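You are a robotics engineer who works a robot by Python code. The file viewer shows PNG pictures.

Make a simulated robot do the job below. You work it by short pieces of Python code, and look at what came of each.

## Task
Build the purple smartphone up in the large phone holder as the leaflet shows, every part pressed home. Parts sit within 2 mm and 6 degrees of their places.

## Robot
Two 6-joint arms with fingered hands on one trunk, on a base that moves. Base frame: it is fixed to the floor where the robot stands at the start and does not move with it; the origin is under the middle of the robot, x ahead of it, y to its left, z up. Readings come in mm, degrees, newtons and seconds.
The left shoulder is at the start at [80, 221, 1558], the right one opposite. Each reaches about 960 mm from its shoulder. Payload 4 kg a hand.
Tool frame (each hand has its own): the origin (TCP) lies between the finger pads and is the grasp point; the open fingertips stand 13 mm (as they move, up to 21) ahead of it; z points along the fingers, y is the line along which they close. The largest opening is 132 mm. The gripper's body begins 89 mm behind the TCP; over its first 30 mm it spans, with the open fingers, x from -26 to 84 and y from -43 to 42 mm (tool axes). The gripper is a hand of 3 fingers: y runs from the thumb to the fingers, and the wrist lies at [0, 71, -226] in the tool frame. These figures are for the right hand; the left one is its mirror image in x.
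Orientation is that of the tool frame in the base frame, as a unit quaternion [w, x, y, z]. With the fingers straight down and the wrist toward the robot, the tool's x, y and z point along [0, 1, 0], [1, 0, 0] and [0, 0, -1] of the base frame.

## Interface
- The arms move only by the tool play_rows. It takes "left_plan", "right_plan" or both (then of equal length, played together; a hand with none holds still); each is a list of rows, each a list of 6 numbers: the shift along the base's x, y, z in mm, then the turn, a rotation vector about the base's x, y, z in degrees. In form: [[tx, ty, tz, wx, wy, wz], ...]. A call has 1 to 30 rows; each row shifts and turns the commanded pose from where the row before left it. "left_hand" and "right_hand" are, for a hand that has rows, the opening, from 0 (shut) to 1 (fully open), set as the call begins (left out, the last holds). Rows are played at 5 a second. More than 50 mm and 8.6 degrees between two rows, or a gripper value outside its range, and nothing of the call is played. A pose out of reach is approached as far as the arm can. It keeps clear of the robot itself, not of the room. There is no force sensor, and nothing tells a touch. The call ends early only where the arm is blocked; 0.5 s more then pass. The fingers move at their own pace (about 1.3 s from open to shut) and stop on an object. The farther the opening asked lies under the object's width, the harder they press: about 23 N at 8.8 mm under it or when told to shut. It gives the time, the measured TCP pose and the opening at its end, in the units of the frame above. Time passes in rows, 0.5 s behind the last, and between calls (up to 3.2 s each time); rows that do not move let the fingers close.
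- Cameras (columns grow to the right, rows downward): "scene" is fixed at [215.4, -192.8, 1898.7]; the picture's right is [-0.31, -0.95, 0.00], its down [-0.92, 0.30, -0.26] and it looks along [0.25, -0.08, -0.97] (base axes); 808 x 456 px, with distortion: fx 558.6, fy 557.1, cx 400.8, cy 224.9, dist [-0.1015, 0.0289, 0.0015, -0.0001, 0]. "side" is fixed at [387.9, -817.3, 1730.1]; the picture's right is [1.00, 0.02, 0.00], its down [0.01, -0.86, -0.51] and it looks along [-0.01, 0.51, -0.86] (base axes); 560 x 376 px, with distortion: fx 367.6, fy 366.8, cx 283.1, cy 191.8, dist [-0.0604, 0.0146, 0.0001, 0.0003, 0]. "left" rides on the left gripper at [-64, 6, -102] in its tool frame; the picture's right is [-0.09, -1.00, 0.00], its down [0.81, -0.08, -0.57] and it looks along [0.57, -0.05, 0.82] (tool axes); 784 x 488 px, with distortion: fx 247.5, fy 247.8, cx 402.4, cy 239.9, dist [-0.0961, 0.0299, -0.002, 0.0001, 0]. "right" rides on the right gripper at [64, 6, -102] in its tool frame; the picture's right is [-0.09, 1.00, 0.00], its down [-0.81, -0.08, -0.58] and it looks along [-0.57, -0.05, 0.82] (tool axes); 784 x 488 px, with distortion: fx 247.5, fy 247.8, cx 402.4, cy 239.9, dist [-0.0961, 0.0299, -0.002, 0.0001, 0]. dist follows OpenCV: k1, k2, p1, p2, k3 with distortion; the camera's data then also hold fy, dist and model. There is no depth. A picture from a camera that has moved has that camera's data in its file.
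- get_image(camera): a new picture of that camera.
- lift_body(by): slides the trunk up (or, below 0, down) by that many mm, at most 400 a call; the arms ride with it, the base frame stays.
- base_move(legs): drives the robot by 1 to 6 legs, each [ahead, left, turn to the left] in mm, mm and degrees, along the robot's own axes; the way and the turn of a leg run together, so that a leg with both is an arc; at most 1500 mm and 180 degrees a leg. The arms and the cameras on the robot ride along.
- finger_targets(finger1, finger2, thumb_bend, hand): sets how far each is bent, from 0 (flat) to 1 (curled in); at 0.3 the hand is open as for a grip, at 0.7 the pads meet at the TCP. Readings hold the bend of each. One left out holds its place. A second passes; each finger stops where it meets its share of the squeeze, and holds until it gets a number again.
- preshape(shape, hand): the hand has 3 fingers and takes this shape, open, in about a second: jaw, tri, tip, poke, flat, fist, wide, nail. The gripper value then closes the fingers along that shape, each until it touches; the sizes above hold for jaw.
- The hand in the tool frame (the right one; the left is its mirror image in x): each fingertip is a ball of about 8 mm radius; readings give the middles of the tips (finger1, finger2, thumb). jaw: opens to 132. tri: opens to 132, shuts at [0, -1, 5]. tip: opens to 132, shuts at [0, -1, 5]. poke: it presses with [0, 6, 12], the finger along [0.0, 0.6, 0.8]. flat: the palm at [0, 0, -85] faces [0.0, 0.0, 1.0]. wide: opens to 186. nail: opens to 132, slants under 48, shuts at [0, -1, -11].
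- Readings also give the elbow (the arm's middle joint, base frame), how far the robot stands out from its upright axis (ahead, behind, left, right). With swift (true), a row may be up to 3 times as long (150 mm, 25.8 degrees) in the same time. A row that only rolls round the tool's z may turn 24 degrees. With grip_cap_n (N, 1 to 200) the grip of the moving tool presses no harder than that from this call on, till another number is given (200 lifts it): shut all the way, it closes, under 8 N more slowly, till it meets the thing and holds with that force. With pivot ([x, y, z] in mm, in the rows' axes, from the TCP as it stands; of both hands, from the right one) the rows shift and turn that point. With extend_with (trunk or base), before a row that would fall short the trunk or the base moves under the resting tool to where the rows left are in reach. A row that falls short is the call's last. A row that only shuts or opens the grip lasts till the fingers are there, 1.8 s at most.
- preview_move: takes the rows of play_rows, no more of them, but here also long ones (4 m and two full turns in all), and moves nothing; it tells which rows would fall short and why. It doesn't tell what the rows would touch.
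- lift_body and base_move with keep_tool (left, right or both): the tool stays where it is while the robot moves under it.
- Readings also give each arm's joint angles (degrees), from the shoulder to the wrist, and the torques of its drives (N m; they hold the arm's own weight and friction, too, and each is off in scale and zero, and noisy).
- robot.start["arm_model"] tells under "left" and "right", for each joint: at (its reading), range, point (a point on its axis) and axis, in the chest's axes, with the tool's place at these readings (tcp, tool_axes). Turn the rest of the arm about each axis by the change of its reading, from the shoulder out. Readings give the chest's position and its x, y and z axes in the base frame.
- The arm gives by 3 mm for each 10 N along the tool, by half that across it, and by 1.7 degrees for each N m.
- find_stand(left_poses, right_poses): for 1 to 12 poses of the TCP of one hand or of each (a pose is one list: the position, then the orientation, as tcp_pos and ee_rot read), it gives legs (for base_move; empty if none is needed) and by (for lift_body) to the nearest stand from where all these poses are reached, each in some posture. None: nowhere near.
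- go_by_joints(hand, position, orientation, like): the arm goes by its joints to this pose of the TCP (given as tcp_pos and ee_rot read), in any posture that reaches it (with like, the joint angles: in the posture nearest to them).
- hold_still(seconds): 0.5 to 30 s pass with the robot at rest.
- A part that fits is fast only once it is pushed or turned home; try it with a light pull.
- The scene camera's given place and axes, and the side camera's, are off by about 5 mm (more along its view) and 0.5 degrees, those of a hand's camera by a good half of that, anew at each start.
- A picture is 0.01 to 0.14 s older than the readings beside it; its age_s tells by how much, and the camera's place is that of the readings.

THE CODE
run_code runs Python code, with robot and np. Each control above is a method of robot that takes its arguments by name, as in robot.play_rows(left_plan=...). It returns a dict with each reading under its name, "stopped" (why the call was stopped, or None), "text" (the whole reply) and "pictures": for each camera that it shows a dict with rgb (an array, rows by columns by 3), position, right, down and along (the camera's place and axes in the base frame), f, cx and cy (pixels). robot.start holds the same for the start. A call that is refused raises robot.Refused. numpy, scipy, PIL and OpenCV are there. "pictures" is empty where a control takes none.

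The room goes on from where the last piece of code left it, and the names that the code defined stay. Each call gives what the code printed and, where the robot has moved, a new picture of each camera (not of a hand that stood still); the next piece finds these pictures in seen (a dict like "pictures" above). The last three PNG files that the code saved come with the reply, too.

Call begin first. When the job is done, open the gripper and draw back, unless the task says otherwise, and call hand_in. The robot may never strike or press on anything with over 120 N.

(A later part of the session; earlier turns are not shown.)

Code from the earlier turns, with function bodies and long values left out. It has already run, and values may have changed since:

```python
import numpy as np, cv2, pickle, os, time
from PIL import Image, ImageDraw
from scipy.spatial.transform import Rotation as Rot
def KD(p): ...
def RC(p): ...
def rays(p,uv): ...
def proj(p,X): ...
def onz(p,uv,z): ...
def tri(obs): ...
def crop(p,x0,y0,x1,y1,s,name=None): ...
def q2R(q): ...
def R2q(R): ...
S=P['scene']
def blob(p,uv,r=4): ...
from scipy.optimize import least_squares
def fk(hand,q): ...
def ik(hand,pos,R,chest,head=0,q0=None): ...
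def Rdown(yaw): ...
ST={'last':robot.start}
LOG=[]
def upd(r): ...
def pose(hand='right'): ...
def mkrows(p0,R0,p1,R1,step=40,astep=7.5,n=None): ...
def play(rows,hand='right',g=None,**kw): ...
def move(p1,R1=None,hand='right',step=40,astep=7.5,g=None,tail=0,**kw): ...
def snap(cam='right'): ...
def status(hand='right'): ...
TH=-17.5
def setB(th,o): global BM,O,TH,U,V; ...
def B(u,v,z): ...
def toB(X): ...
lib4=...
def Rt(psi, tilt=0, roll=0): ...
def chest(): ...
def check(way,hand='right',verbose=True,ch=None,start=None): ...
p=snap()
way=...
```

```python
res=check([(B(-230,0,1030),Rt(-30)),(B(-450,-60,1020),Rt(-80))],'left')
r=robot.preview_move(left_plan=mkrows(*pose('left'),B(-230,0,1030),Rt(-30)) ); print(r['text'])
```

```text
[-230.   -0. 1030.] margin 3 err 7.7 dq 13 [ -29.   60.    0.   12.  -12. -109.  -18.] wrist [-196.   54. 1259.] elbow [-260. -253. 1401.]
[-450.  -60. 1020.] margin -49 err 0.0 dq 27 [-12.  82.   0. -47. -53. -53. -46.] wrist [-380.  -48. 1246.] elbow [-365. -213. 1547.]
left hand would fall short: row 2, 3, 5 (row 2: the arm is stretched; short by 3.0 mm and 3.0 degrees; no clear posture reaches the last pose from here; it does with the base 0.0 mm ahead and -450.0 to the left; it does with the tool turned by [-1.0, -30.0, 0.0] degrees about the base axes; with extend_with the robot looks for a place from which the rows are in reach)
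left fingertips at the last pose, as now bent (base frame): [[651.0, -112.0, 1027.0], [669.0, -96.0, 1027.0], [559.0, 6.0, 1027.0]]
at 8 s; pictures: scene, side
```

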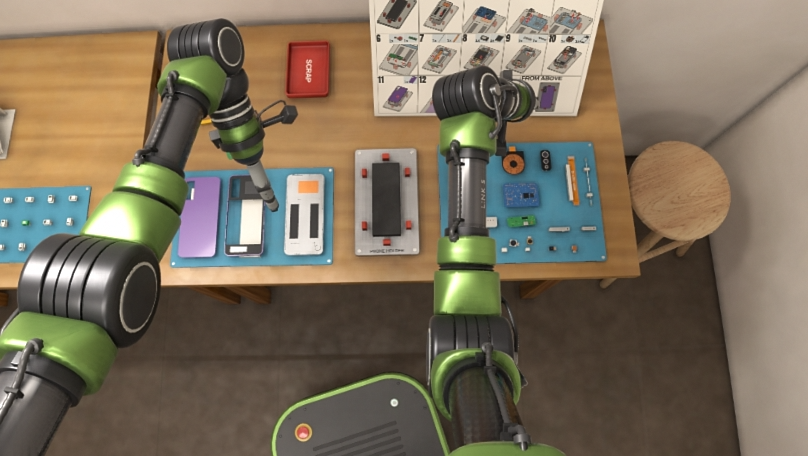

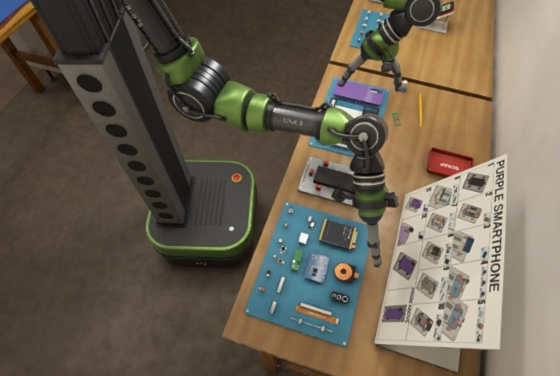

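```python
way=[(B(-260,-20,1050),Rt(17.5,0,-20)),(B(-500,-80,1060),Rt(30,0,-35))]
res=check(way,'left')
if min(m for m,e in res)>-2 and max(e for m,e in res)<1:
    for p_,R_ in way: move(p_,R_,'left')
    status('left')
    way=[(B(180,0,980),Rt(90)),(B(300,-40,950),Rt(90)),(B(300,-40,920),Rt(120)),(B(200,-40,920),Rt(90)),(B(120,-40,920),Rt(70)),(B(0,-40,940),Rt(90)),(B(0,40,920),Rt(90)),(B(0,0,930),Rt(135)),(B(0,0,930),Rt(170)),(B(0,0,930),Rt(90,-20)),(B(0,0,930),Rt(45,0,-12)),(B(0,0,920),Rt(0,0,-12)),(B(0,0,930),Rt(-45,0,-12)),(B(0,0,930),Rt(-90)),(B(0,0,930),Rt(-135)),(B(150,0,930),Rt(-135)),(B(200,0,930),Rt(-90)),(B(300,0,930),Rt(-90)),(B(300,0,930),Rt(-45,0,-10)),(B(300,0,920),Rt(0,0,-10))]
    cal=[]
    for p_,R_ in way:
        r=move(p_,R_,tail=2); cal.append(snap())
        print(cal[-1]['id'],np.round(toB(pose()[0])-toB(p_),1),np.round(np.degrees(Rot.from_matrix(pose()[1]@R_.T).as_rotvec()),2),ST['last']['chest position'])
    def sheet(ims,cols,name,s=1.0):
        ims=[im if isinstance(im,Image.Image) else Image.fromarray(im) for im in ims]
        ims=[im.resize((int(im.width*s),int(im.height*s)),Image.LANCZOS) for im in ims] if s!=1 else ims
        w=max(i.width for i in ims);h=max(i.height for i in ims); rows=(len(ims)+cols-1)//cols
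        out=Image.new('RGB',(w*cols,h*rows))
        for i,im in enumerate(ims): out.paste(im,((i%cols)*w,(i//cols)*h))
        out.save(name)
    sheet([cal[i]['rgb'] for i in (1,3,5,16)],2,'a.png')
```

```text
[-260.  -20. 1050.] margin -7 err 0.0 dq 30 [ -25.   30.    0.   72.   10. -120.   28.] wrist [-257.  -30. 1286.] elbow [-301. -370. 1252.]
[-500.  -80. 1060.] margin -6 err 0.0 dq 7 [  -1.   15.    0.   95.    1. -115.   14.] wrist [-464. -142. 1285.] elbow [-367. -462. 1205.]
at 8 s; pictures: none, as the robot has not moved
```

```python
way=[(B(-220,20,1050),Rt(17.5,0,-20)),(B(-520,20,1060),Rt(30,0,-40))]
res=check(way,'left')
def sheet(ims,cols,name,s=1.0):
    ims=[im if isinstance(im,Image.Image) else Image.fromarray(im) for im in ims]
    ims=[im.resize((int(im.width*s),int(im.height*s)),Image.LANCZOS) for im in ims] if s!=1 else ims
    w=max(i.width for i in ims);h=max(i.height for i in ims); rows=(len(ims)+cols-1)//cols
    out=Image.new('RGB',(w*cols,h*rows))
    for i,im in enumerate(ims): out.paste(im,((i%cols)*w,(i//cols)*h))
    out.save(name)
if min(m for m,e in res)>-4 and max(e for m,e in res)<1:
    for p_,R_ in way: move(p_,R_,'left')
    status('left')
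    way=[(B(180,0,980),Rt(90)),(B(300,-40,950),Rt(90)),(B(300,-40,920),Rt(120)),(B(200,-40,920),Rt(90)),(B(120,-40,920),Rt(70)),(B(0,-40,940),Rt(90)),(B(0,40,920),Rt(90)),(B(0,0,930),Rt(135)),(B(0,0,930),Rt(170)),(B(0,0,930),Rt(90,-20)),(B(0,0,930),Rt(45,0,-12)),(B(0,0,920),Rt(0,0,-12)),(B(0,0,930),Rt(-45,0,-12)),(B(0,0,930),Rt(-90)),(B(0,0,930),Rt(-135)),(B(150,0,930),Rt(-135)),(B(200,0,930),Rt(-90)),(B(300,0,930),Rt(-90)),(B(300,0,930),Rt(-45,0,-10)),(B(300,0,920),Rt(0,0,-10))]
    cal=[]
    for p_,R_ in way:
        r=move(p_,R_,tail=2); cal.append(snap())
        print(cal[-1]['id'],np.round(toB(pose()[0])-toB(p_),1),np.round(np.degrees(Rot.from_matrix(pose()[1]@R_.T).as_rotvec()),2),ST['last']['chest position'])
    sheet([cal[i]['rgb'] for i in (1,3,5,16)],2,'a.png')
```

```text
[-220.   20. 1050.] margin -2 err 0.0 dq 20 [ -28.   39.    0.   57.   10. -113.   31.] wrist [-217.   10. 1286.] elbow [-281. -328. 1289.]
[-520.   20. 1060.] margin 1 err 0.0 dq 7 [  -2.   27.    0.   75.   -0. -102.   15.] wrist [-475.  -59. 1278.] elbow [-384. -389. 1243.]
left pos [610.0, -66.8, 1049.1] q [0.005, 0.707, 0.707, 0.008] gap 132.0 J [-25.8, 54.2, 0.0, 26.6, 17.5, -115.7, 28.5]
2 [ 0.4 -1.4  1.1] [-0.08  0.24 -0.33] [5.0, -1.9, 1558.0]
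3 [ 1.  1. -1.] [ 0.1  -0.13 -0.22] [4.0, -2.3, 1557.5]
4 [-0.3  0.7  0.6] [ 0.02 -0.23  0.02] [4.4, -2.0, 1556.4]
5 [-1.9 -0.2  0.7] [0.02 0.11 0.25] [4.4, -2.0, 1556.4]
6 [ 2.4  1.  -0.5] [-0.33  0.11 -0.06] [5.3, -1.3, 1558.1]
7 [-0.5 -1.4 -1.3] [0.28 0.31 0.12] [5.2, -1.0, 1558.1]
8 [ 0.4 -0.   0.8] [ 0.11 -0.02  0.01] [5.2, -1.1, 1558.1]
9 [-1.   0.5 -0.1] [ 0.14 -0.08 -0.21] [5.5, -1.1, 1558.1]
10 [ 0.2 -0.5  0.8] [ 0.    0.   -0.08] [4.9, -1.3, 1558.1]
11 [ 1.5  0.7 -0.1] [0.01 0.28 0.1 ] [5.4, -1.5, 1558.6]
12 [-0.9 -0.5 -2.4] [-0.23 -0.08 -0.14] [5.0, -1.6, 1558.6]
13 [ 1.2 -1.   1.8] [-0.21  0.13  0.22] [3.4, -1.8, 1559.1]
14 [-0.9  0.3  0.2] [-0.02 -0.13  0.08] [3.4, -1.8, 1559.1]
15 [ 0.3  1.5 -0.3] [-0.08  0.24 -0.33] [3.5, -2.0, 1559.1]
16 [-0.8 -0.6 -1.9] [ 0.23 -0.28  0.14] [2.9, -1.8, 1559.1]
17 [-0.1 -0.5  2.2] [-0.14  0.22 -0.02] [4.3, -2.9, 1558.2]
18 [ 0.1  1.2 -0.7] [ 0.04 -0.47  0.12] [4.7, -3.1, 1558.2]
19 [ 0.6 -0.9  0.3] [-0.17  0.37  0.25] [4.6, -3.1, 1558.2]
20 [-0.2 -0.3 -0.8] [ 0.29  0.13 -0.35] [4.5, -3.0, 1558.2]
21 [0.2 0.6 0.5] [ 0.32  0.01 -0.11] [4.7, -3.2, 1558.2]
at 46 s; pictures: scene, right, left, side, a.png
```

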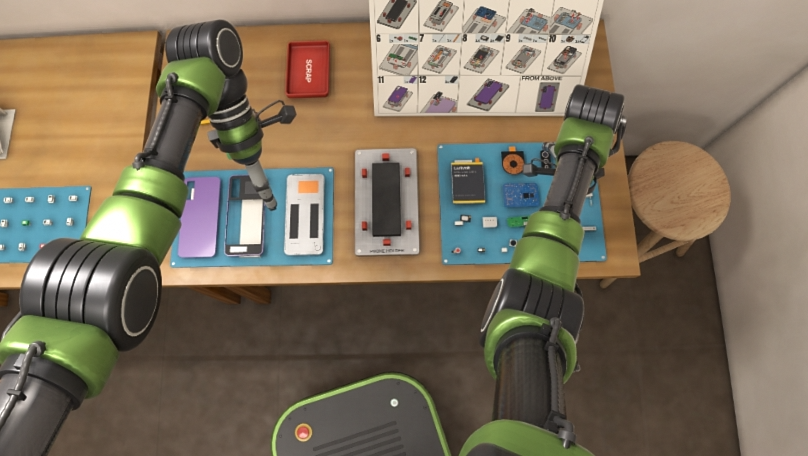

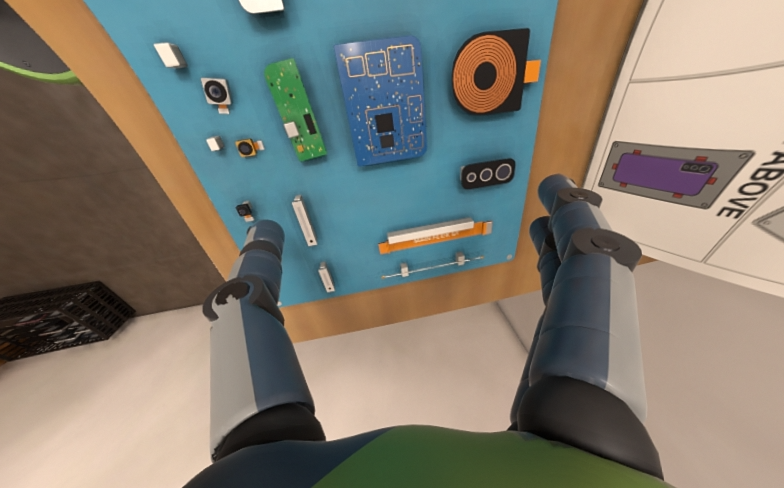

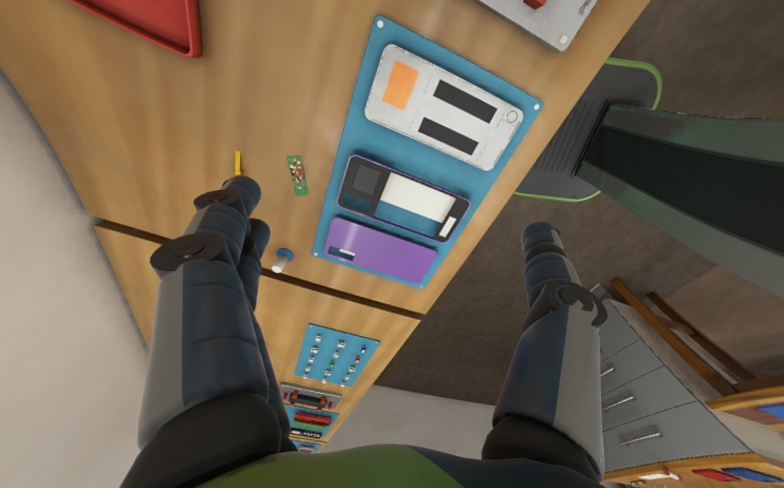

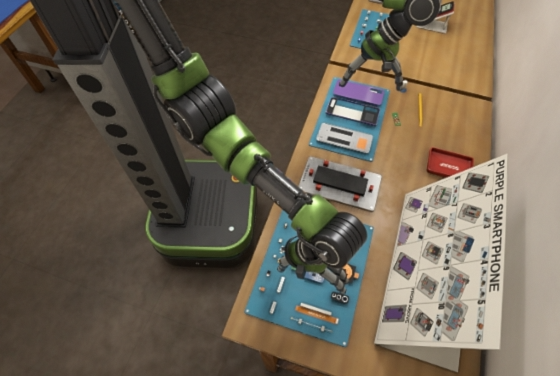

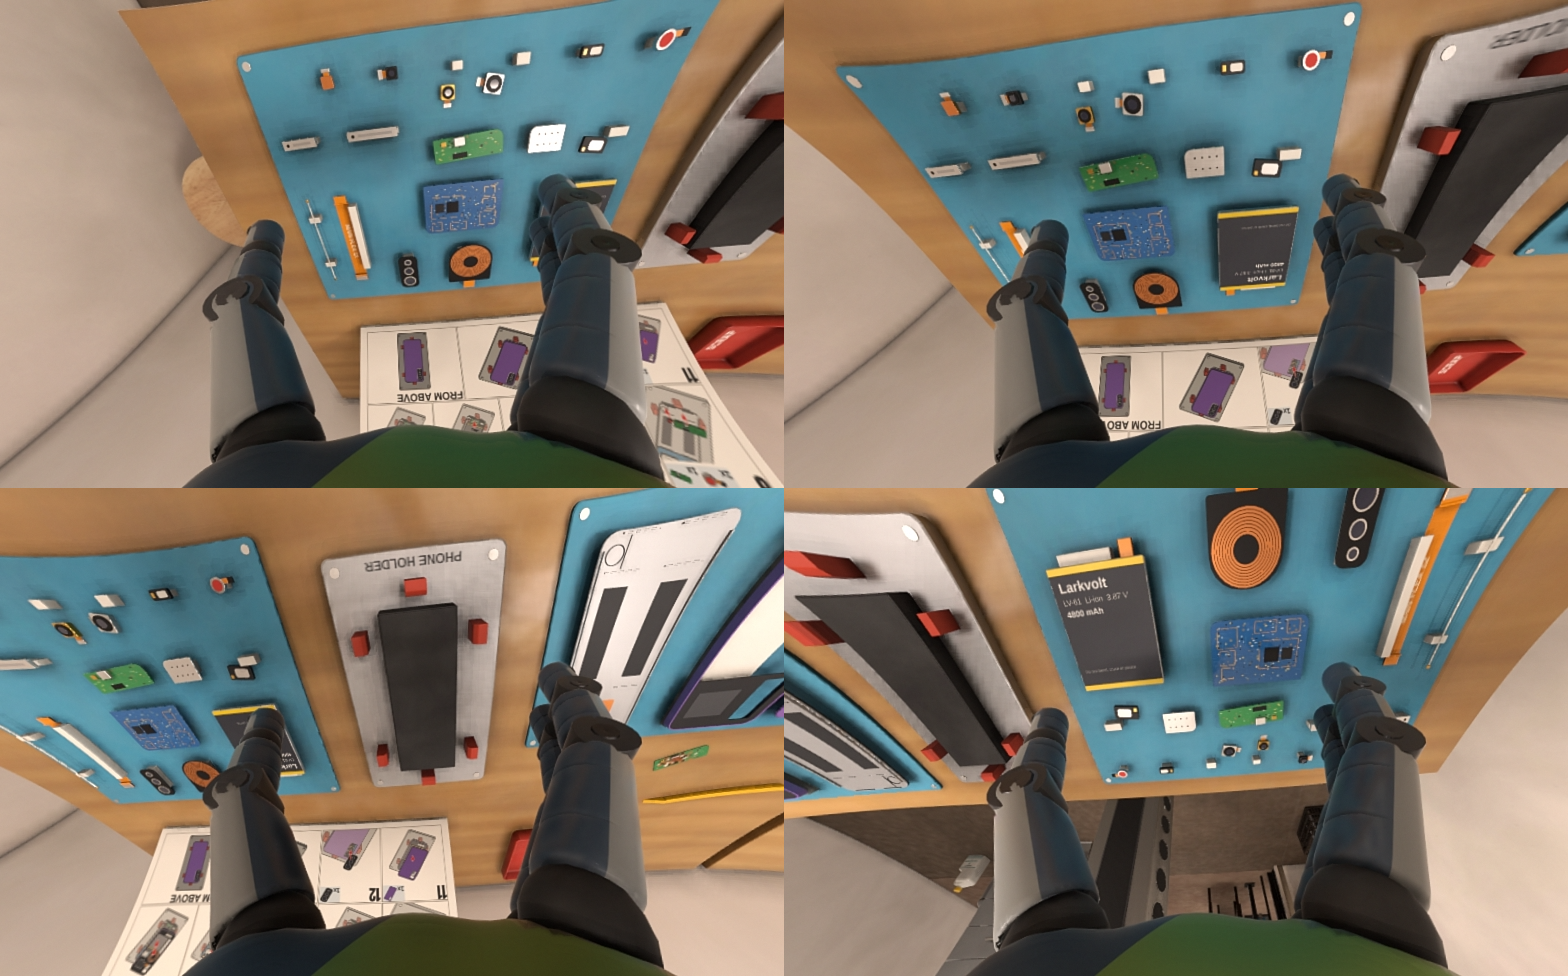

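```python
def upd(r):
    ST['last']={**ST['last'],**{k:v for k,v in r.items() if k!='pictures'}}
    if r.get('stopped'): print('STOPPED:',r['stopped'])
    for ln in r['text'].split('\n'):
        if ('out of reach' in ln or 'short' in ln or 'block' in ln or 'back' in ln): print('!!',ln)
    return r
# initial dots
dots0={'Rfl':(440.8,146.8),'Rnl':(445.6,261),'Rnr':(602.7,256.7),'Rfr':(590.3,143.9),'Lfr':(329.8,169.6),'Lnr':(328.4,260.5),'Hfl':(359,153),'Hfr':(412,152),'Hnl':(359,250.5),'Hnr':(414.5,249.5)}
D={k:onz(S,v,850 if k[0]=='H' else 845) for k,v in dots0.items()}
def fingermask(p):
    m=np.zeros(p['rgb'].shape[:2],np.uint8)
    cv2.fillPoly(m,[np.array([(245,212),(290,212),(292,310),(332,425),(500,420),(522,330),(522,210),(535,165),(580,165),(650,240),(660,420),(680,488),(170,488),(200,440),(195,290)])],1)
    return m>0
def finddot(p,X,rad=14,dia=6.5):
    uv=proj(p,X); H,W=p['rgb'].shape[:2]
    c=(X-p['position'])@RC(p).T
    if c[2]<50 or abs(c[0]/c[2])>1.9 or abs(c[1]/c[2])>1.2: return None
    if not(8<uv[0]<W-8 and 8<uv[1]<H-8) or fingermask(p)[int(uv[1]),int(uv[0])]: return None
    return uv
ims=[]
for p in cal:
    im=p['rgb'].copy()
    for k,X in D.items():
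        uv=finddot(p,X)
        if uv is not None: cv2.circle(im,tuple(int(x) for x in uv),3,(255,0,0),1)
    ims.append(im)
sheet([ims[i] for i in (5,8,13,17)],2,'a.png')
```

```text
at 46 s; pictures: a.png
```

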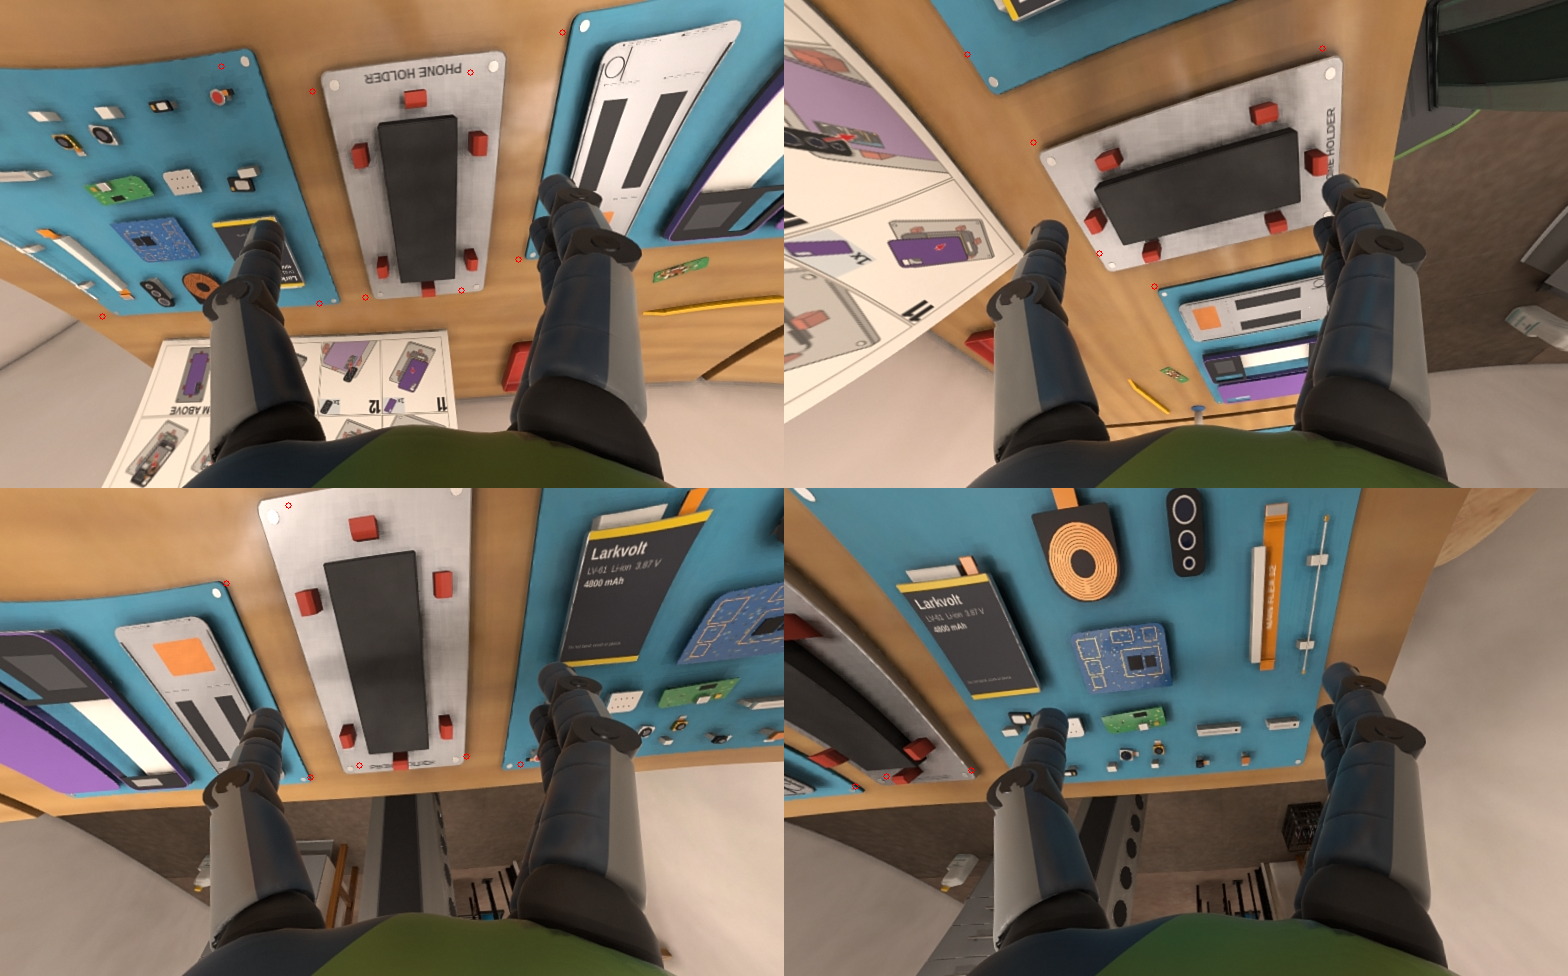

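```python
c5,c8,c13,c17,c1,c3=[cal[i] for i in (5,8,13,17,1,3)]
seed={'Rnl':[(c5,(245,62)),(c3,(1349-784,19)),(c13,(508,767-488))],
'Rfl':[(c5,(334,301)),(c8,(993-784,83)),(c3,(1294-784,302))],
'Rnr':[(c1,(246,66)),(c17,(1298-784,762-488))],
'Hnl':[(c5,(493,66)),(c13,(349,768-488))],
'Hnr':[(c5,(334,86)),(c8,(1330-784,73)),(c13,(461,761-488))],
'Hfr':[(c5,(380,295)),(c8,(1051-784,160))],
'Hfl':[(c8,(1113-784,266)),(c13,(273,517-488))],
'Lfr':[(c5,(532,254)),(c13,(217,593-488)),(c8,(1165-784,292))],
'Lnr':[(c5,(585,25)),(c13,(303,779-488))],
'Rfr':[(c1,(334,296)),(cal[19],(509,257))]}
for k,o in seed.items():
    X,e=tri(o); D[k]=X; print(k,toB(X),e)
lib5=r'''
def ortho(p,c,w,h,s,e1=None,e2=None,interp=cv2.INTER_CUBIC):
    # plane patch centred at c (world), e1 right, e2 up, s px/mm
    e1=U if e1 is None else e1; e2=V if e2 is None else e2
    W,H=int(round(w*s)),int(round(h*s))
    a=(np.arange(W)-(W-1)/2)/s; b=-(np.arange(H)-(H-1)/2)/s
    X=c+a[None,:,None]*e1+b[:,None,None]*e2
    uv=proj(p,X).astype(np.float32)
    cc=(X-p['position'])@RC(p).T
    bad=(cc[...,2]<5)|(np.hypot(cc[...,0],cc[...,1])>2.4*cc[...,2])
    uv[bad]=-100
    return cv2.remap(p['rgb'],uv[...,0],uv[...,1],interp,borderValue=0)
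def dotobs(p,X,rad=8,holder=False):
    uv=finddot(p,X)
    if uv is None: return None
    s=6; im=ortho(p,X,2*rad,2*rad,s).astype(float); g=im[...,0] if not holder else im[...,1]
    g=cv2.GaussianBlur(g,(0,0),1.0)
    n=g.shape[0]; yy,xx=(np.mgrid[0:n,0:n]-(n-1)/2)/s
    best=None
    # matched filter: disc r 2.8, ring 3.6..5
    k=int(5*s); ky,kx=np.mgrid[-k:k+1,-k:k+1]/s; r=np.hypot(kx,ky)
    disc=np.clip((DOTR-r)*s/2+.5,0,1); m=(r<4.6)
    T=(disc-disc[m].mean())*m
    resp=cv2.filter2D(g,-1,T,borderType=cv2.BORDER_REPLICATE)
    resp[np.hypot(xx,yy)>rad-4.5]=-1e9
    j,i=np.unravel_index(resp.argmax(),resp.shape)
    if np.hypot(xx[j,i],yy[j,i])>rad-4.9: return None
    dx=(resp[j,i-1]-resp[j,i+1])/(2*(resp[j,i-1]-2*resp[j,i]+resp[j,i+1])); dy=(resp[j-1,i]-resp[j+1,i])/(2*(resp[j-1,i]-2*resp[j,i]+resp[j+1,i]))
    w=g[j-k:j+k+1,i-k:i+k+1]
    if w.shape!=T.shape: return None
    ncc=(w*T).sum()/np.sqrt((T**2).sum()*((w[m]-w[m].mean())**2).sum()+1e-6)
    if ncc<0.7: return None
    Y=X+U*(xx[j,i]+dx/s)-V*(yy[j,i]+dy/s)
    return proj(p,Y),ncc
DOTR=3.0
'''
open('lib5.py','w').write(lib5); exec(lib5)
tiles=[]
for k in D:
    row=[]
    for p in cal:
        if finddot(p,D[k]) is not None: row.append(ortho(p,D[k],20,20,4))
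    tiles+= (row+[np.zeros((80,80,3),np.uint8)]*20)[:14]
sheet(tiles,14,'a.png')
```

```text
Rnl [  98.73 -123.93  844.31] [array([-3.6, -0.5]), array([ 1.7, -1. ]), array([-1.4, -1.3])]
Rfl [ 93.8  111.46 843.55] [array([-0.6, -0.3]), array([-1.7,  1. ]), array([ 0.3, -0.8])]
Rnr [ 403.64 -120.18  847.47] [array([-2.5,  0.3]), array([-1.7, -0.4])]
Hnl [ -66.1  -104.65  850.29] [array([-2.2, -0. ]), array([-1.4,  0.3])]
Hnr [  41.45 -102.2   854.8 ] [array([-6.5,  1.1]), array([-1.7, -2.5]), array([-6. ,  0.9])]
Hfr [ 35.99  95.92 851.8 ] [array([-1. , -0.9]), array([-0.6,  1.8])]
Hfl [-67.71  94.49 852.45] [array([-2.5, -1.8]), array([-3.1,  4.2])]
Lfr [-127.57   61.65  842.17] [array([-1.1, -1.1]), array([-2.2,  2.1]), array([-1.7, -0.1])]
Lnr [-123.78 -122.37  844.88] [array([-3.1,  0.2]), array([-1.5,  0.5])]
Rfr [395.71 109.46 851.98] [array([-0.2,  0.5]), array([-0.5, -0.4])]
at 46 s; pictures: a.png
```

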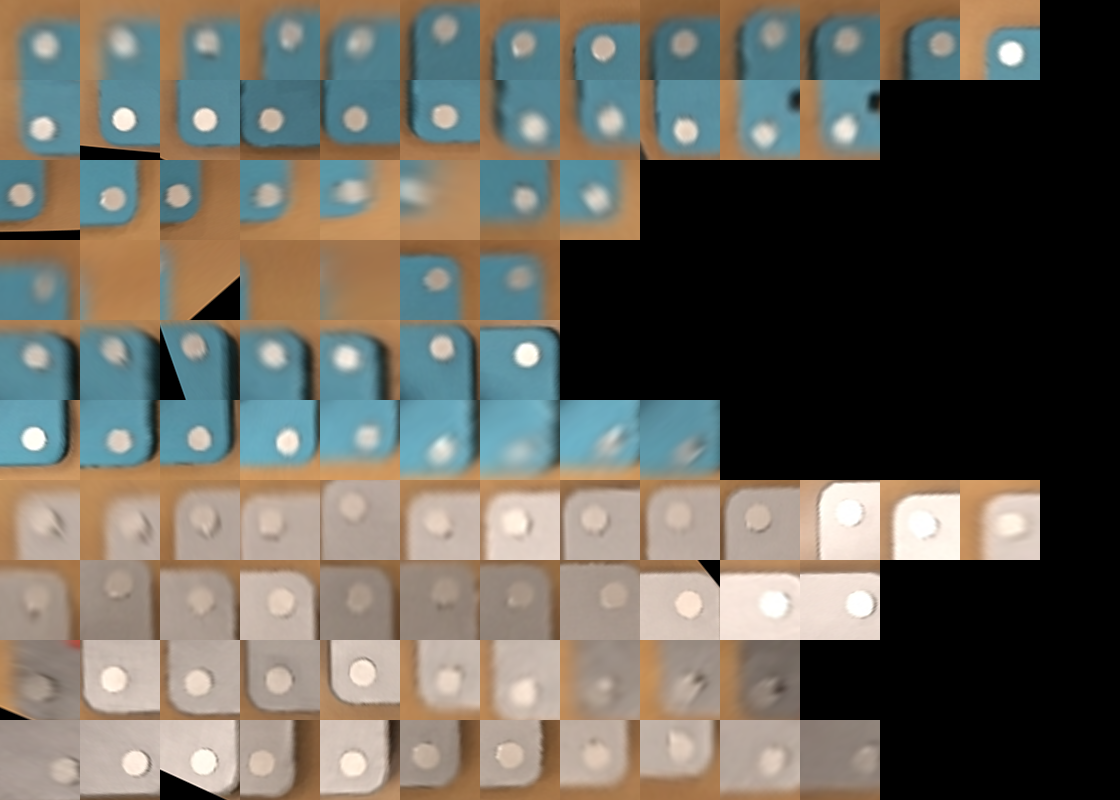

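```python
lib6=r'''
HE={'right':np.zeros(6),'left':np.zeros(6)}   # correction in camera frame: t(mm), rotvec(deg)
def corr(p,he=None,d=None):
    # returns picture dict with corrected pose; d: per-view correction of tool pose (base axes, about TCP)
    he=HE[p['cam']] if he is None else he
    raw=p.get('raw',p); R=RC(raw).T; pos=raw['position']+R@he[:3]; R=R@Rot.from_rotvec(np.radians(he[3:])).as_matrix()
    q=dict(p); q['raw']=raw
    if d is not None:
        Rd=Rot.from_rotvec(np.radians(d[3:])).as_matrix(); pos=raw['tcp']+d[:3]+Rd@(pos-raw['tcp']); R=Rd@R; q['d']=np.array(d)
    q['position']=pos; q['right'],q['down'],q['along']=R.T
    return q
'''
open('lib6.py','w').write(lib6); exec(lib6)
def BA(views,obs,names,he0,sp=1.0,sr=0.15,pix=0.3):
    nv=len(views); nl=len(names)
    def f(x):
        he=x[:6]; d=x[6:6+6*nv].reshape(nv,6); X=x[6+6*nv:].reshape(nl,3); r=[]
        for i,p in enumerate(views):
            o=[(j,uv) for (ii,j,uv) in obs if ii==i]
            if o:
                q=corr(p,he,d[i]); r.append(((proj(q,X[[j for j,_ in o]])-np.array([uv for _,uv in o]))/pix).ravel())
        r.append((d/np.array([sp]*3+[sr]*3)).ravel()); r.append(he/np.array([4,4,4,.6,.6,.6]))
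        return np.concatenate(r)
    x0=np.r_[he0,np.zeros(6*nv),np.array([D[k] for k in names]).ravel()]
    s=least_squares(f,x0,loss='soft_l1',f_scale=2,x_scale='jac',max_nfev=40)
    x=s.x; return x[:6],x[6:6+6*nv].reshape(nv,6),x[6+6*nv:].reshape(nl,3),s.fun[:2*len(obs)]*pix,s
names=list(D)
dv=np.zeros((len(cal),6))
for it in range(2):
    obs=[]
    for i,p in enumerate(cal):
        q=corr(p,None,dv[i])
        for j,k in enumerate(names):
            o=dotobs(q,D[k],10 if it==0 else 8,k[0]=='H')
            if o is not None: obs.append((i,j,o[0]))
    he,dv,X,res,s=BA(cal,obs,names,HE['right'])
    HE['right']=he
    for j,k in enumerate(names): D[k]=X[j]
    print(len(obs),he,'rms',res.std(),np.abs(res).max(),'dv std',dv.std(0))
for k in names: print(k,toB(D[k]))
print(np.sqrt(np.diag(np.linalg.inv(s.jac.T@s.jac)))[:6]); print(dv)
```

```text
84 [-0.9   0.38 -1.14  0.2  -0.16  0.19] rms 0.08644206938432622 0.3548157658369746 dv std [0.64 0.6  0.61 0.04 0.04 0.04]
91 [-0.88  0.4  -1.18  0.2  -0.16  0.18] rms 0.09586457087583447 0.36866364631350734 dv std [0.64 0.61 0.63 0.04 0.04 0.05]
Rfl [ 96.71 110.26 844.11]
Rnl [  99.29 -125.31  844.51]
Rnr [ 404.13 -122.02  845.22]
Rfr [402.29 113.53 844.36]
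Lfr [-126.62   62.93  844.23]
Lnr [-124.71 -122.77  844.37]
Hfl [-68.47  96.66 850.39]
Hfr [ 37.98  97.61 850.43]
Hnl [ -66.2  -105.26  850.63]
Hnr [  40.18 -103.99  850.51]
[0.36 1.12 1.65 0.06 0.08 0.1 ]
[[ 0.23 -0.26  0.98 -0.   -0.01 -0.05]
 [-0.03  0.1  -0.51 -0.    0.04 -0.07]
 [ 0.58  0.69 -0.38  0.03 -0.03  0.01]
 [-0.48  0.4   0.88  0.02  0.05  0.01]
 [ 0.22  0.95 -0.79  0.01  0.   -0.03]
 [-0.1  -0.91  0.45 -0.06 -0.01  0.04]
 [-1.98 -0.02 -0.59  0.02  0.06  0.  ]
 [ 0.    0.06  0.18  0.06 -0.05 -0.03]
 [ 0.3  -0.3  -1.04 -0.05 -0.08 -0.02]
 [ 0.61 -0.2   0.29  0.03  0.06 -0.04]
 [ 0.16  0.29 -0.06  0.06 -0.05 -0.06]
 [-0.49 -0.54  1.35 -0.07 -0.   -0.01]
 [ 0.65  0.37 -0.65  0.01  0.05  0.04]
 [-1.28  1.13 -0.17  0.    0.04  0.02]
 [ 0.65  0.23 -0.23 -0.01 -0.02 -0.02]
 [ 0.24 -0.15 -0.16  0.02 -0.02  0.07]
 [ 0.36 -1.36  0.68  0.02 -0.04  0.14]
 [-0.36  0.38 -0.5  -0.03  0.   -0.04]
 [ 0.26 -0.97  0.57 -0.06 -0.02  0.02]
 [-0.23 -0.01 -0.08  0.    0.01 -0.01]]
at 46 s; pictures: none, as the robot has not moved
```

```python
hc=np.mean([D[k] for k in ('Hfl','Hfr','Hnl','Hnr')],0)
old=[(p_,R_) for p_,R_ in way]
cmd=cal[0]['tcp']+dv[0][:3]
for i in range(1,len(cal)):
    cmd=cmd+(old[i][0]-cal[i-1]['tcp'])
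    print(i,cal[i]['tcp']+dv[i][:3]-cmd)
setB(-16.88,hc)
for k in names: print(k,toB(D[k]))
calc=[corr(p,None,dv[i]) for i,p in enumerate(cal)]
Image.fromarray(ortho(calc[3],B(265,-60,848),330,130,4.5)).save('a.png')
```

```text
1 [ 0.4  -0.85 -2.49]
2 [ 1.77 -0.18 -1.75]
3 [1.1  1.45 0.21]
4 [ 2.03 -0.58 -1.96]
5 [ 0.56 -1.57 -2.03]
6 [-1.47 -1.05 -2.27]
7 [ 1.31 -0.18 -1.6 ]
8 [ 1.11 -0.53 -2.02]
9 [ 1.62 -2.04 -0.79]
10 [ 0.98 -0.54 -3.53]
11 [-0.98 -2.17 -0.33]
12 [ 0.76 -0.46 -2.13]
13 [ 0.13 -0.4  -1.95]
14 [ 1.76 -0.4  -3.91]
15 [ 0.95 -0.52 -1.64]
16 [ 2.21 -2.19 -1.5 ]
17 [ 0.51 -0.74 -2.38]
18 [ 0.95 -1.77 -2.1 ]
19 [ 0.96 -1.19 -2.26]
Rfl [112.06 112.8  844.11]
Rnl [ 112.1  -122.79  844.51]
Rnr [ 416.95 -122.79  845.22]
Rfr [417.66 112.76 844.36]
Lfr [-111.77   67.89  844.23]
Lnr [-111.86 -117.82  844.37]
Hfl [-53.25 100.99 850.39]
Hfr [ 53.2  100.78 850.43]
Hnl [ -53.17 -100.95  850.63]
Hnr [  53.22 -100.83  850.51]
at 46 s; pictures: a.png
```

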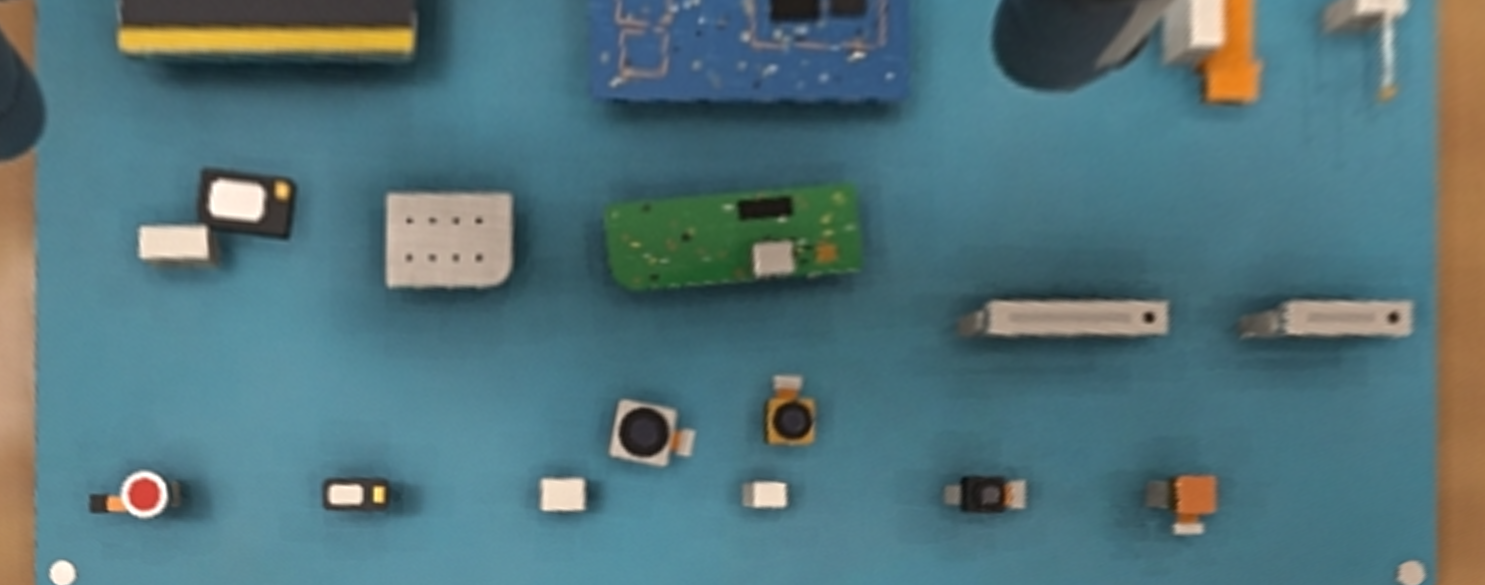

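```python
T=np.array([cal[i]['tcp']+dv[i][:3] for i in range(len(cal))]); M=np.array([c['tcp'] for c in cal]); G=np.array([o[0] for o in old])
print('true-target',(T-G).mean(0),(T-G).std(0)); print('meas-target',(M-G).std(0))
cmd=np.cumsum(np.r_[[T[0]],G[1:]-M[:-1]],0)
print('true-cmd',(T-cmd)[1:].std(0),'meas-cmd',(M-cmd)[1:].std(0))
print(np.c_[T-G,(T-M)][:8])
# leaflet corners
pl=corr(LOG[1])
for a,b in (((226,150),[(calc[5],(163,341)),(calc[1],(361,327))]),((608,114),[(calc[5],(447,331)),(calc[8],(1023-784,255))])):
    X,e=tri([(pl,a)]+b); print(toB(X),e)
```

```text
true-target [-0.04 -0.08  0.01] [1.01 1.1  1.36]
meas-target [0.78 1.   1.13]
true-cmd [0.91 0.85 0.92] meas-cmd [0.56 0.62 0.76]
[[-1.24 -0.19  2.08  0.23 -0.26  0.98]
 [ 0.63 -1.12 -1.51 -0.03  0.1  -0.51]
 [ 1.34  0.78  0.22  0.58  0.69 -0.38]
 [-0.09  2.31  1.58 -0.48  0.4   0.88]
 [ 0.45 -1.63 -1.29  0.22  0.95 -0.79]
 [-1.25 -0.04 -0.85 -0.1  -0.91  0.45]
 [-2.13 -0.39  0.21 -1.98 -0.02 -0.59]
 [ 0.8   0.86  0.08  0.    0.06  0.18]]
[396.25 178.72 845.79] [array([-0.6, -0.4]), array([ 0.6, -0.3]), array([-0. ,  0.6])]
[-21.85 186.75 845.51] [array([-1.1, -0.4]), array([-0.3,  0.5]), array([0.9, 1.2])]
at 46 s; pictures: none, as the robot has not moved
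```

```python
LA=B(-21.85,186.75,845.5); LB=B(396.25,178.72,845.8)
le1=(LB-LA); LW=np.linalg.norm(le1); le1/=LW; lh=np.cross([0,0,1],le1)
def lplane(t):
    return lh*np.sin(np.radians(t))+np.array([0,0,1])*np.cos(np.radians(t))
def masked(p):
    q=dict(p); im=p['rgb'].copy(); im[fingermask(p)]=0; q['rgb']=im; return q
def hp(im):
    g=im.astype(np.float32).mean(2); m=(im.max(2)>0).astype(np.uint8); m=cv2.erode(m,np.ones((15,15)))
    return (cv2.GaussianBlur(g,(0,0),1.5)-cv2.GaussianBlur(g,(0,0),5))*m
for t in np.arange(22,36,1.):
    e2=lplane(t); c=LA+le1*LW/2+e2*150
    a=hp(ortho(masked(pl),c,LW,300,1,le1,e2)); sc=[]
    for i in (0,5,6,8):
        b=hp(ortho(masked(calc[i]),c,LW,300,1,le1,e2)); m=(a!=0)&(b!=0); m[200:]=False
        sc.append((a*b)[m].sum()/np.sqrt((a[m]**2).sum()*(b[m]**2).sum()+1e-9))
    print(t,np.round(sc,2))
```

```text
22.0 [ 0.63  0.14 -0.04  0.  ]
23.0 [ 0.68  0.17 -0.06  0.  ]
24.0 [ 0.73  0.26 -0.06  0.  ]
25.0 [0.77 0.45 0.   0.  ]
26.0 [0.81 0.6  0.15 0.  ]
27.0 [0.85 0.67 0.4  0.  ]
28.0 [0.89 0.81 0.7  0.  ]
29.0 [0.91 0.91 0.91 0.  ]
30.0 [0.94 0.94 0.86 0.  ]
31.0 [0.95 0.95 0.6  0.  ]
32.0 [0.96 0.94 0.28 0.  ]
33.0 [0.97 0.91 0.04 0.  ]
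34.0 [ 0.96  0.88 -0.09  0.  ]
35.0 [ 0.95  0.82 -0.11  0.  ]
at 46 s; pictures: none, as the robot has not moved
```

```python
le2=lplane(29.7); ln=np.cross(le1,le2)
def LP(a,b,n=0): return LA+le1*a+le2*b+ln*n
print(toB(LP(0,0,10))-toB(LP(0,0)))
Image.fromarray(ortho(pl,LP(LW/2,150),LW+20,320,2,le1,le2)).save('a.png')
def Rleaf(a):
    z=-ln*np.cos(np.radians(a))-le2*np.sin(np.radians(a)); x=le2*np.cos(np.radians(a))-ln*np.sin(np.radians(a))
    return np.array([x,np.cross(z,x),z]).T
RL=Rleaf(40)
_=check([(B(300,0,960),Rt(-45,0,-20)),(B(300,80,980),RL),(LP(370,110,60),RL),(LP(370,80,34),RL),(LP(50,80,34),RL),(LP(50,190,34),RL),(LP(370,190,34),RL)])
```

```text
[-0.17 -8.68  4.95]
[300.  -0. 960.] margin 1 err 0.0 dq 12 [  40.   16.    0.   78.    8. -113.   24.] wrist [ 292.   -8. 1196.] elbow [ 157. -324. 1209.]
[300.  80. 980.] margin 5 err 0.0 dq 10 [ 47.  23.   0.  66.  44. -95.  55.] wrist [ 369.    0. 1192.] elbow [ 195. -294. 1230.]
[348. 182. 971.] margin 10 err 17.1 dq 33 [ 46.  53.   0.  12.  45. -75.  38.] wrist [ 406.   87. 1190.] elbow [ 261. -171. 1366.]
[348. 190. 932.] margin 10 err 39.7 dq 4 [ 46.  51.   0.  12.  46. -71.  36.] wrist [ 392.   75. 1162.] elbow [ 253. -177. 1351.]
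[ 28. 196. 932.] margin 10 err 23.2 dq 11 [ 16.  36.   0.  37.  46. -61.  65.] wrist [  97.  116. 1143.] elbow [ 100. -200. 1280.]
[  29.  250. 1027.] margin 37 err 0.0 dq 5 [ 17.  44.   0.  39.  43. -69.  73.] wrist [  98.  171. 1239.] elbow [ 100. -165. 1316.]
[ 349.  244. 1028.] margin 10 err 36.0 dq 14 [ 44.  59.   0.  12.  45. -75.  43.] wrist [ 396.  129. 1251.] elbow [ 255. -149. 1398.]
at 46 s; pictures: a.png
```

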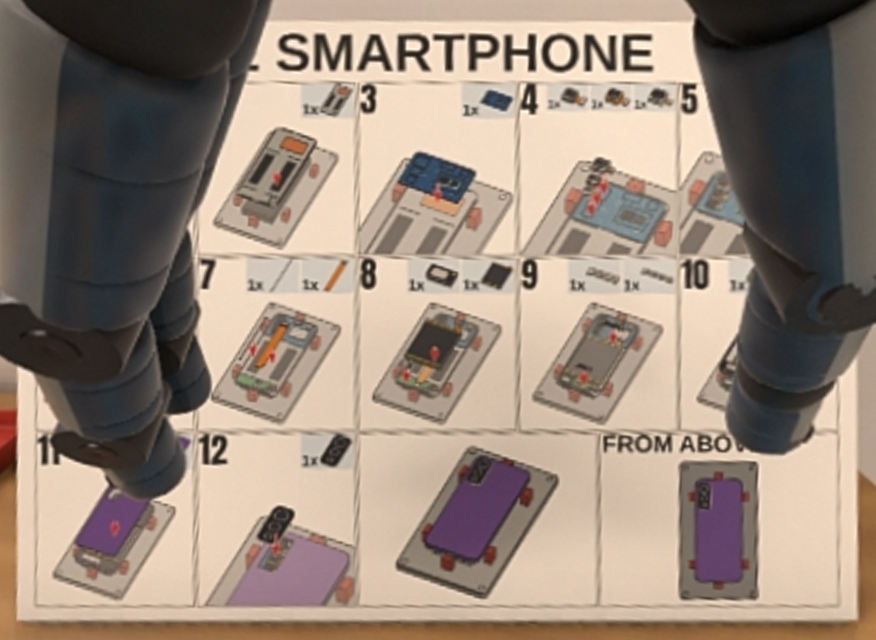

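```python
lib7=r'''
def fkw(hand,q):
    c,h=chest(); H=Rot.from_euler('z',h,degrees=True).as_matrix(); p,R,_=fk(hand,q); return H@p+c,H@R
def jrows(hand,qs):
    q0=np.array(ST['last'][hand+'_joint angles'],float); rows=[]; path=[]
    for q1 in qs:
        q1=np.array(q1,float); n=2
        while True:
            ps=[fkw(hand,q0+(q1-q0)*t) for t in np.linspace(0,1,n+1)]
            rr=[np.r_[b[0]-a[0],np.degrees(Rot.from_matrix(b[1]@a[1].T).as_rotvec())] for a,b in zip(ps[:-1],ps[1:])]
            if max(np.linalg.norm(r[:3]) for r in rr)<42 and max(np.linalg.norm(r[3:]) for r in rr)<7.5: break
            n+=1
        rows+=[list(map(float,r)) for r in rr]; path+=[toB(p[0]) for p in ps[1:]]; q0=q1
    return rows,np.array(path)
'''
open('lib7.py','w').write(lib7); exec(lib7)
rows,path=jrows('left',[[-25,45,0,42,17,-100,28],[0,27,0,75,0,-90,15]]); print(np.round(path))
play(rows,'left'); status('left')
move(B(300,0,1000),Rt(-45,0,-30))
move(B(300,60,1050),RL)
upd(robot.lift_body(by=-90)); status()
_=check([(LP(370,110,70),RL),(LP(370,80,34),RL),(LP(50,80,34),RL),(LP(50,200,34),RL),(LP(370,200,34),RL)])
```

```text
[[-199.   29. 1041.]
 [-200.   50. 1035.]
 [-201.   71. 1033.]
 [-238.   81. 1034.]
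 [-276.   89. 1036.]
 [-314.   94. 1039.]
 [-353.   96. 1044.]
 [-391.   96. 1049.]
 [-429.   92. 1056.]
 [-467.   85. 1064.]
 [-504.   75. 1072.]
 [-540.   62. 1082.]]
left pos [758.4, 244.9, 1080.5] q [0.286, 0.538, 0.722, 0.327] gap 132.0 J [0.3, 26.7, 0.0, 75.9, 0.5, -90.4, 15.0]
right pos [516.3, -560.4, 961.9] q [0.031, 0.973, -0.153, 0.171] gap 131.7 J [48.4, 20.6, 0.0, 83.1, 45.1, -105.4, 63.9]
[348. 173. 976.] margin 13 err 0.0 dq 16 [ 47.  45.   0.  44.  44. -94.  55.] wrist [ 417.   94. 1188.] elbow [ 246. -202. 1231.]
[348. 190. 932.] margin 10 err 3.3 dq 32 [ 46.  57.   0.  12.  45. -79.  42.] wrist [ 415.  107. 1145.] elbow [ 265. -161. 1300.]
[ 28. 196. 932.] margin 30 err 0.0 dq 25 [ 17.  31.   0.  61.  41. -75.  79.] wrist [  97.  116. 1143.] elbow [  99. -227. 1168.]
[  29.  255. 1036.] margin 33 err 0.0 dq 7 [ 17.  44.   0.  56.  40. -82.  84.] wrist [  99.  176. 1248.] elbow [  99. -168. 1224.]
[ 349.  249. 1036.] margin 10 err 11.3 dq 16 [ 44.  66.   0.  12.  44. -83.  49.] wrist [ 411.  158. 1250.] elbow [ 263. -134. 1355.]
at 55 s; pictures: scene, right, left, side
```

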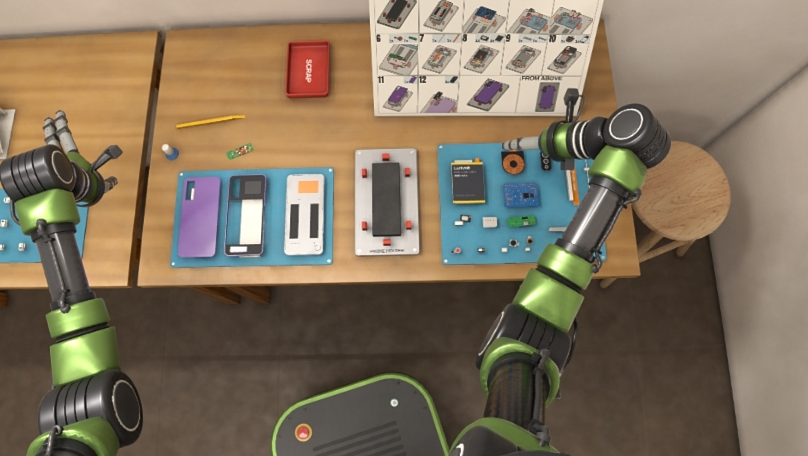

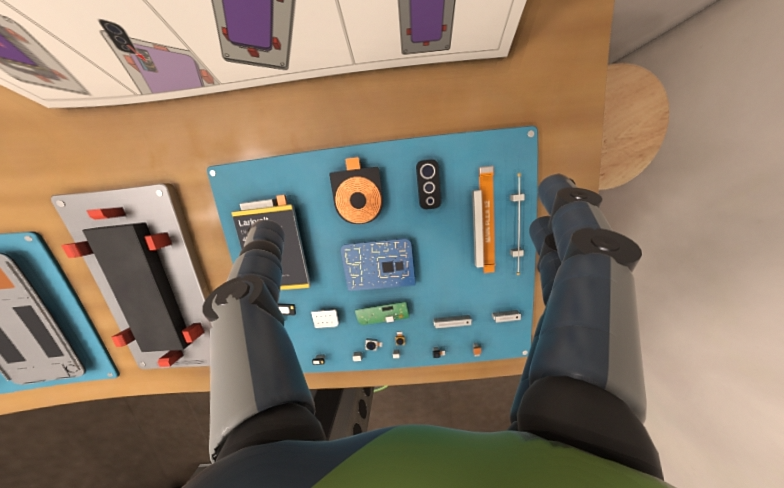

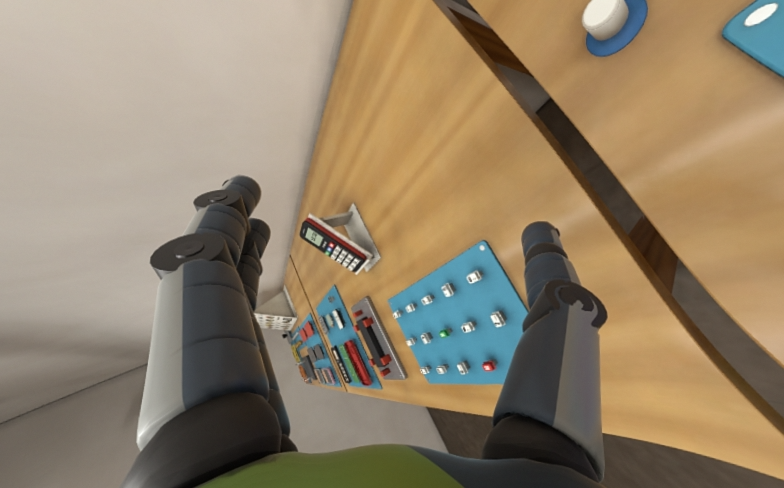

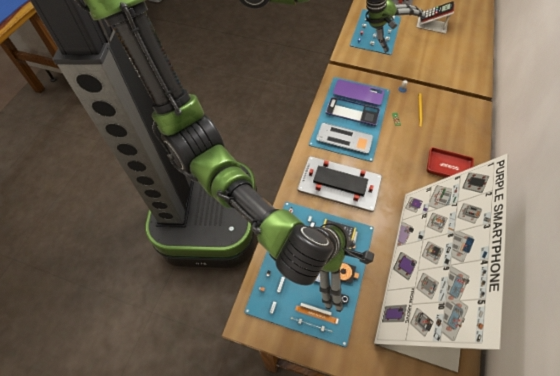

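```python
move(LP(330,110,70),RL)
leaf=[]
cols=[340,290,210,130,60]
for k,b in enumerate((70,100,130,165,195,222)):
    for a in (cols if k%2==0 else cols[::-1]):
        move(LP(a,b,35),RL,tail=2); leaf.append(corr(snap()))
status()
move(LP(200,200,90),RL)
pickle.dump(LOG,open('log.pkl','wb'))
sheet([ortho(leaf[i],LP(a,b),100,100,5,le1,le2) for i,a,b in ((16,290,215),(23,290,215),(1,290,130),(8,290,130))],2,'a.png')
```

```text
!! right hand out of reach, approached as far as the arm can: row 2 (row 2: the arm is stretched; short by 4.0 mm and 0.0 degrees)
right pos [702.0, -634.9, 1057.6] q [0.026, 0.973, -0.151, 0.174] gap 131.7 J [41.2, 70.3, 0.0, 8.4, 44.7, -82.5, 51.3]
at 96 s; pictures: scene, right, side, a.png
```

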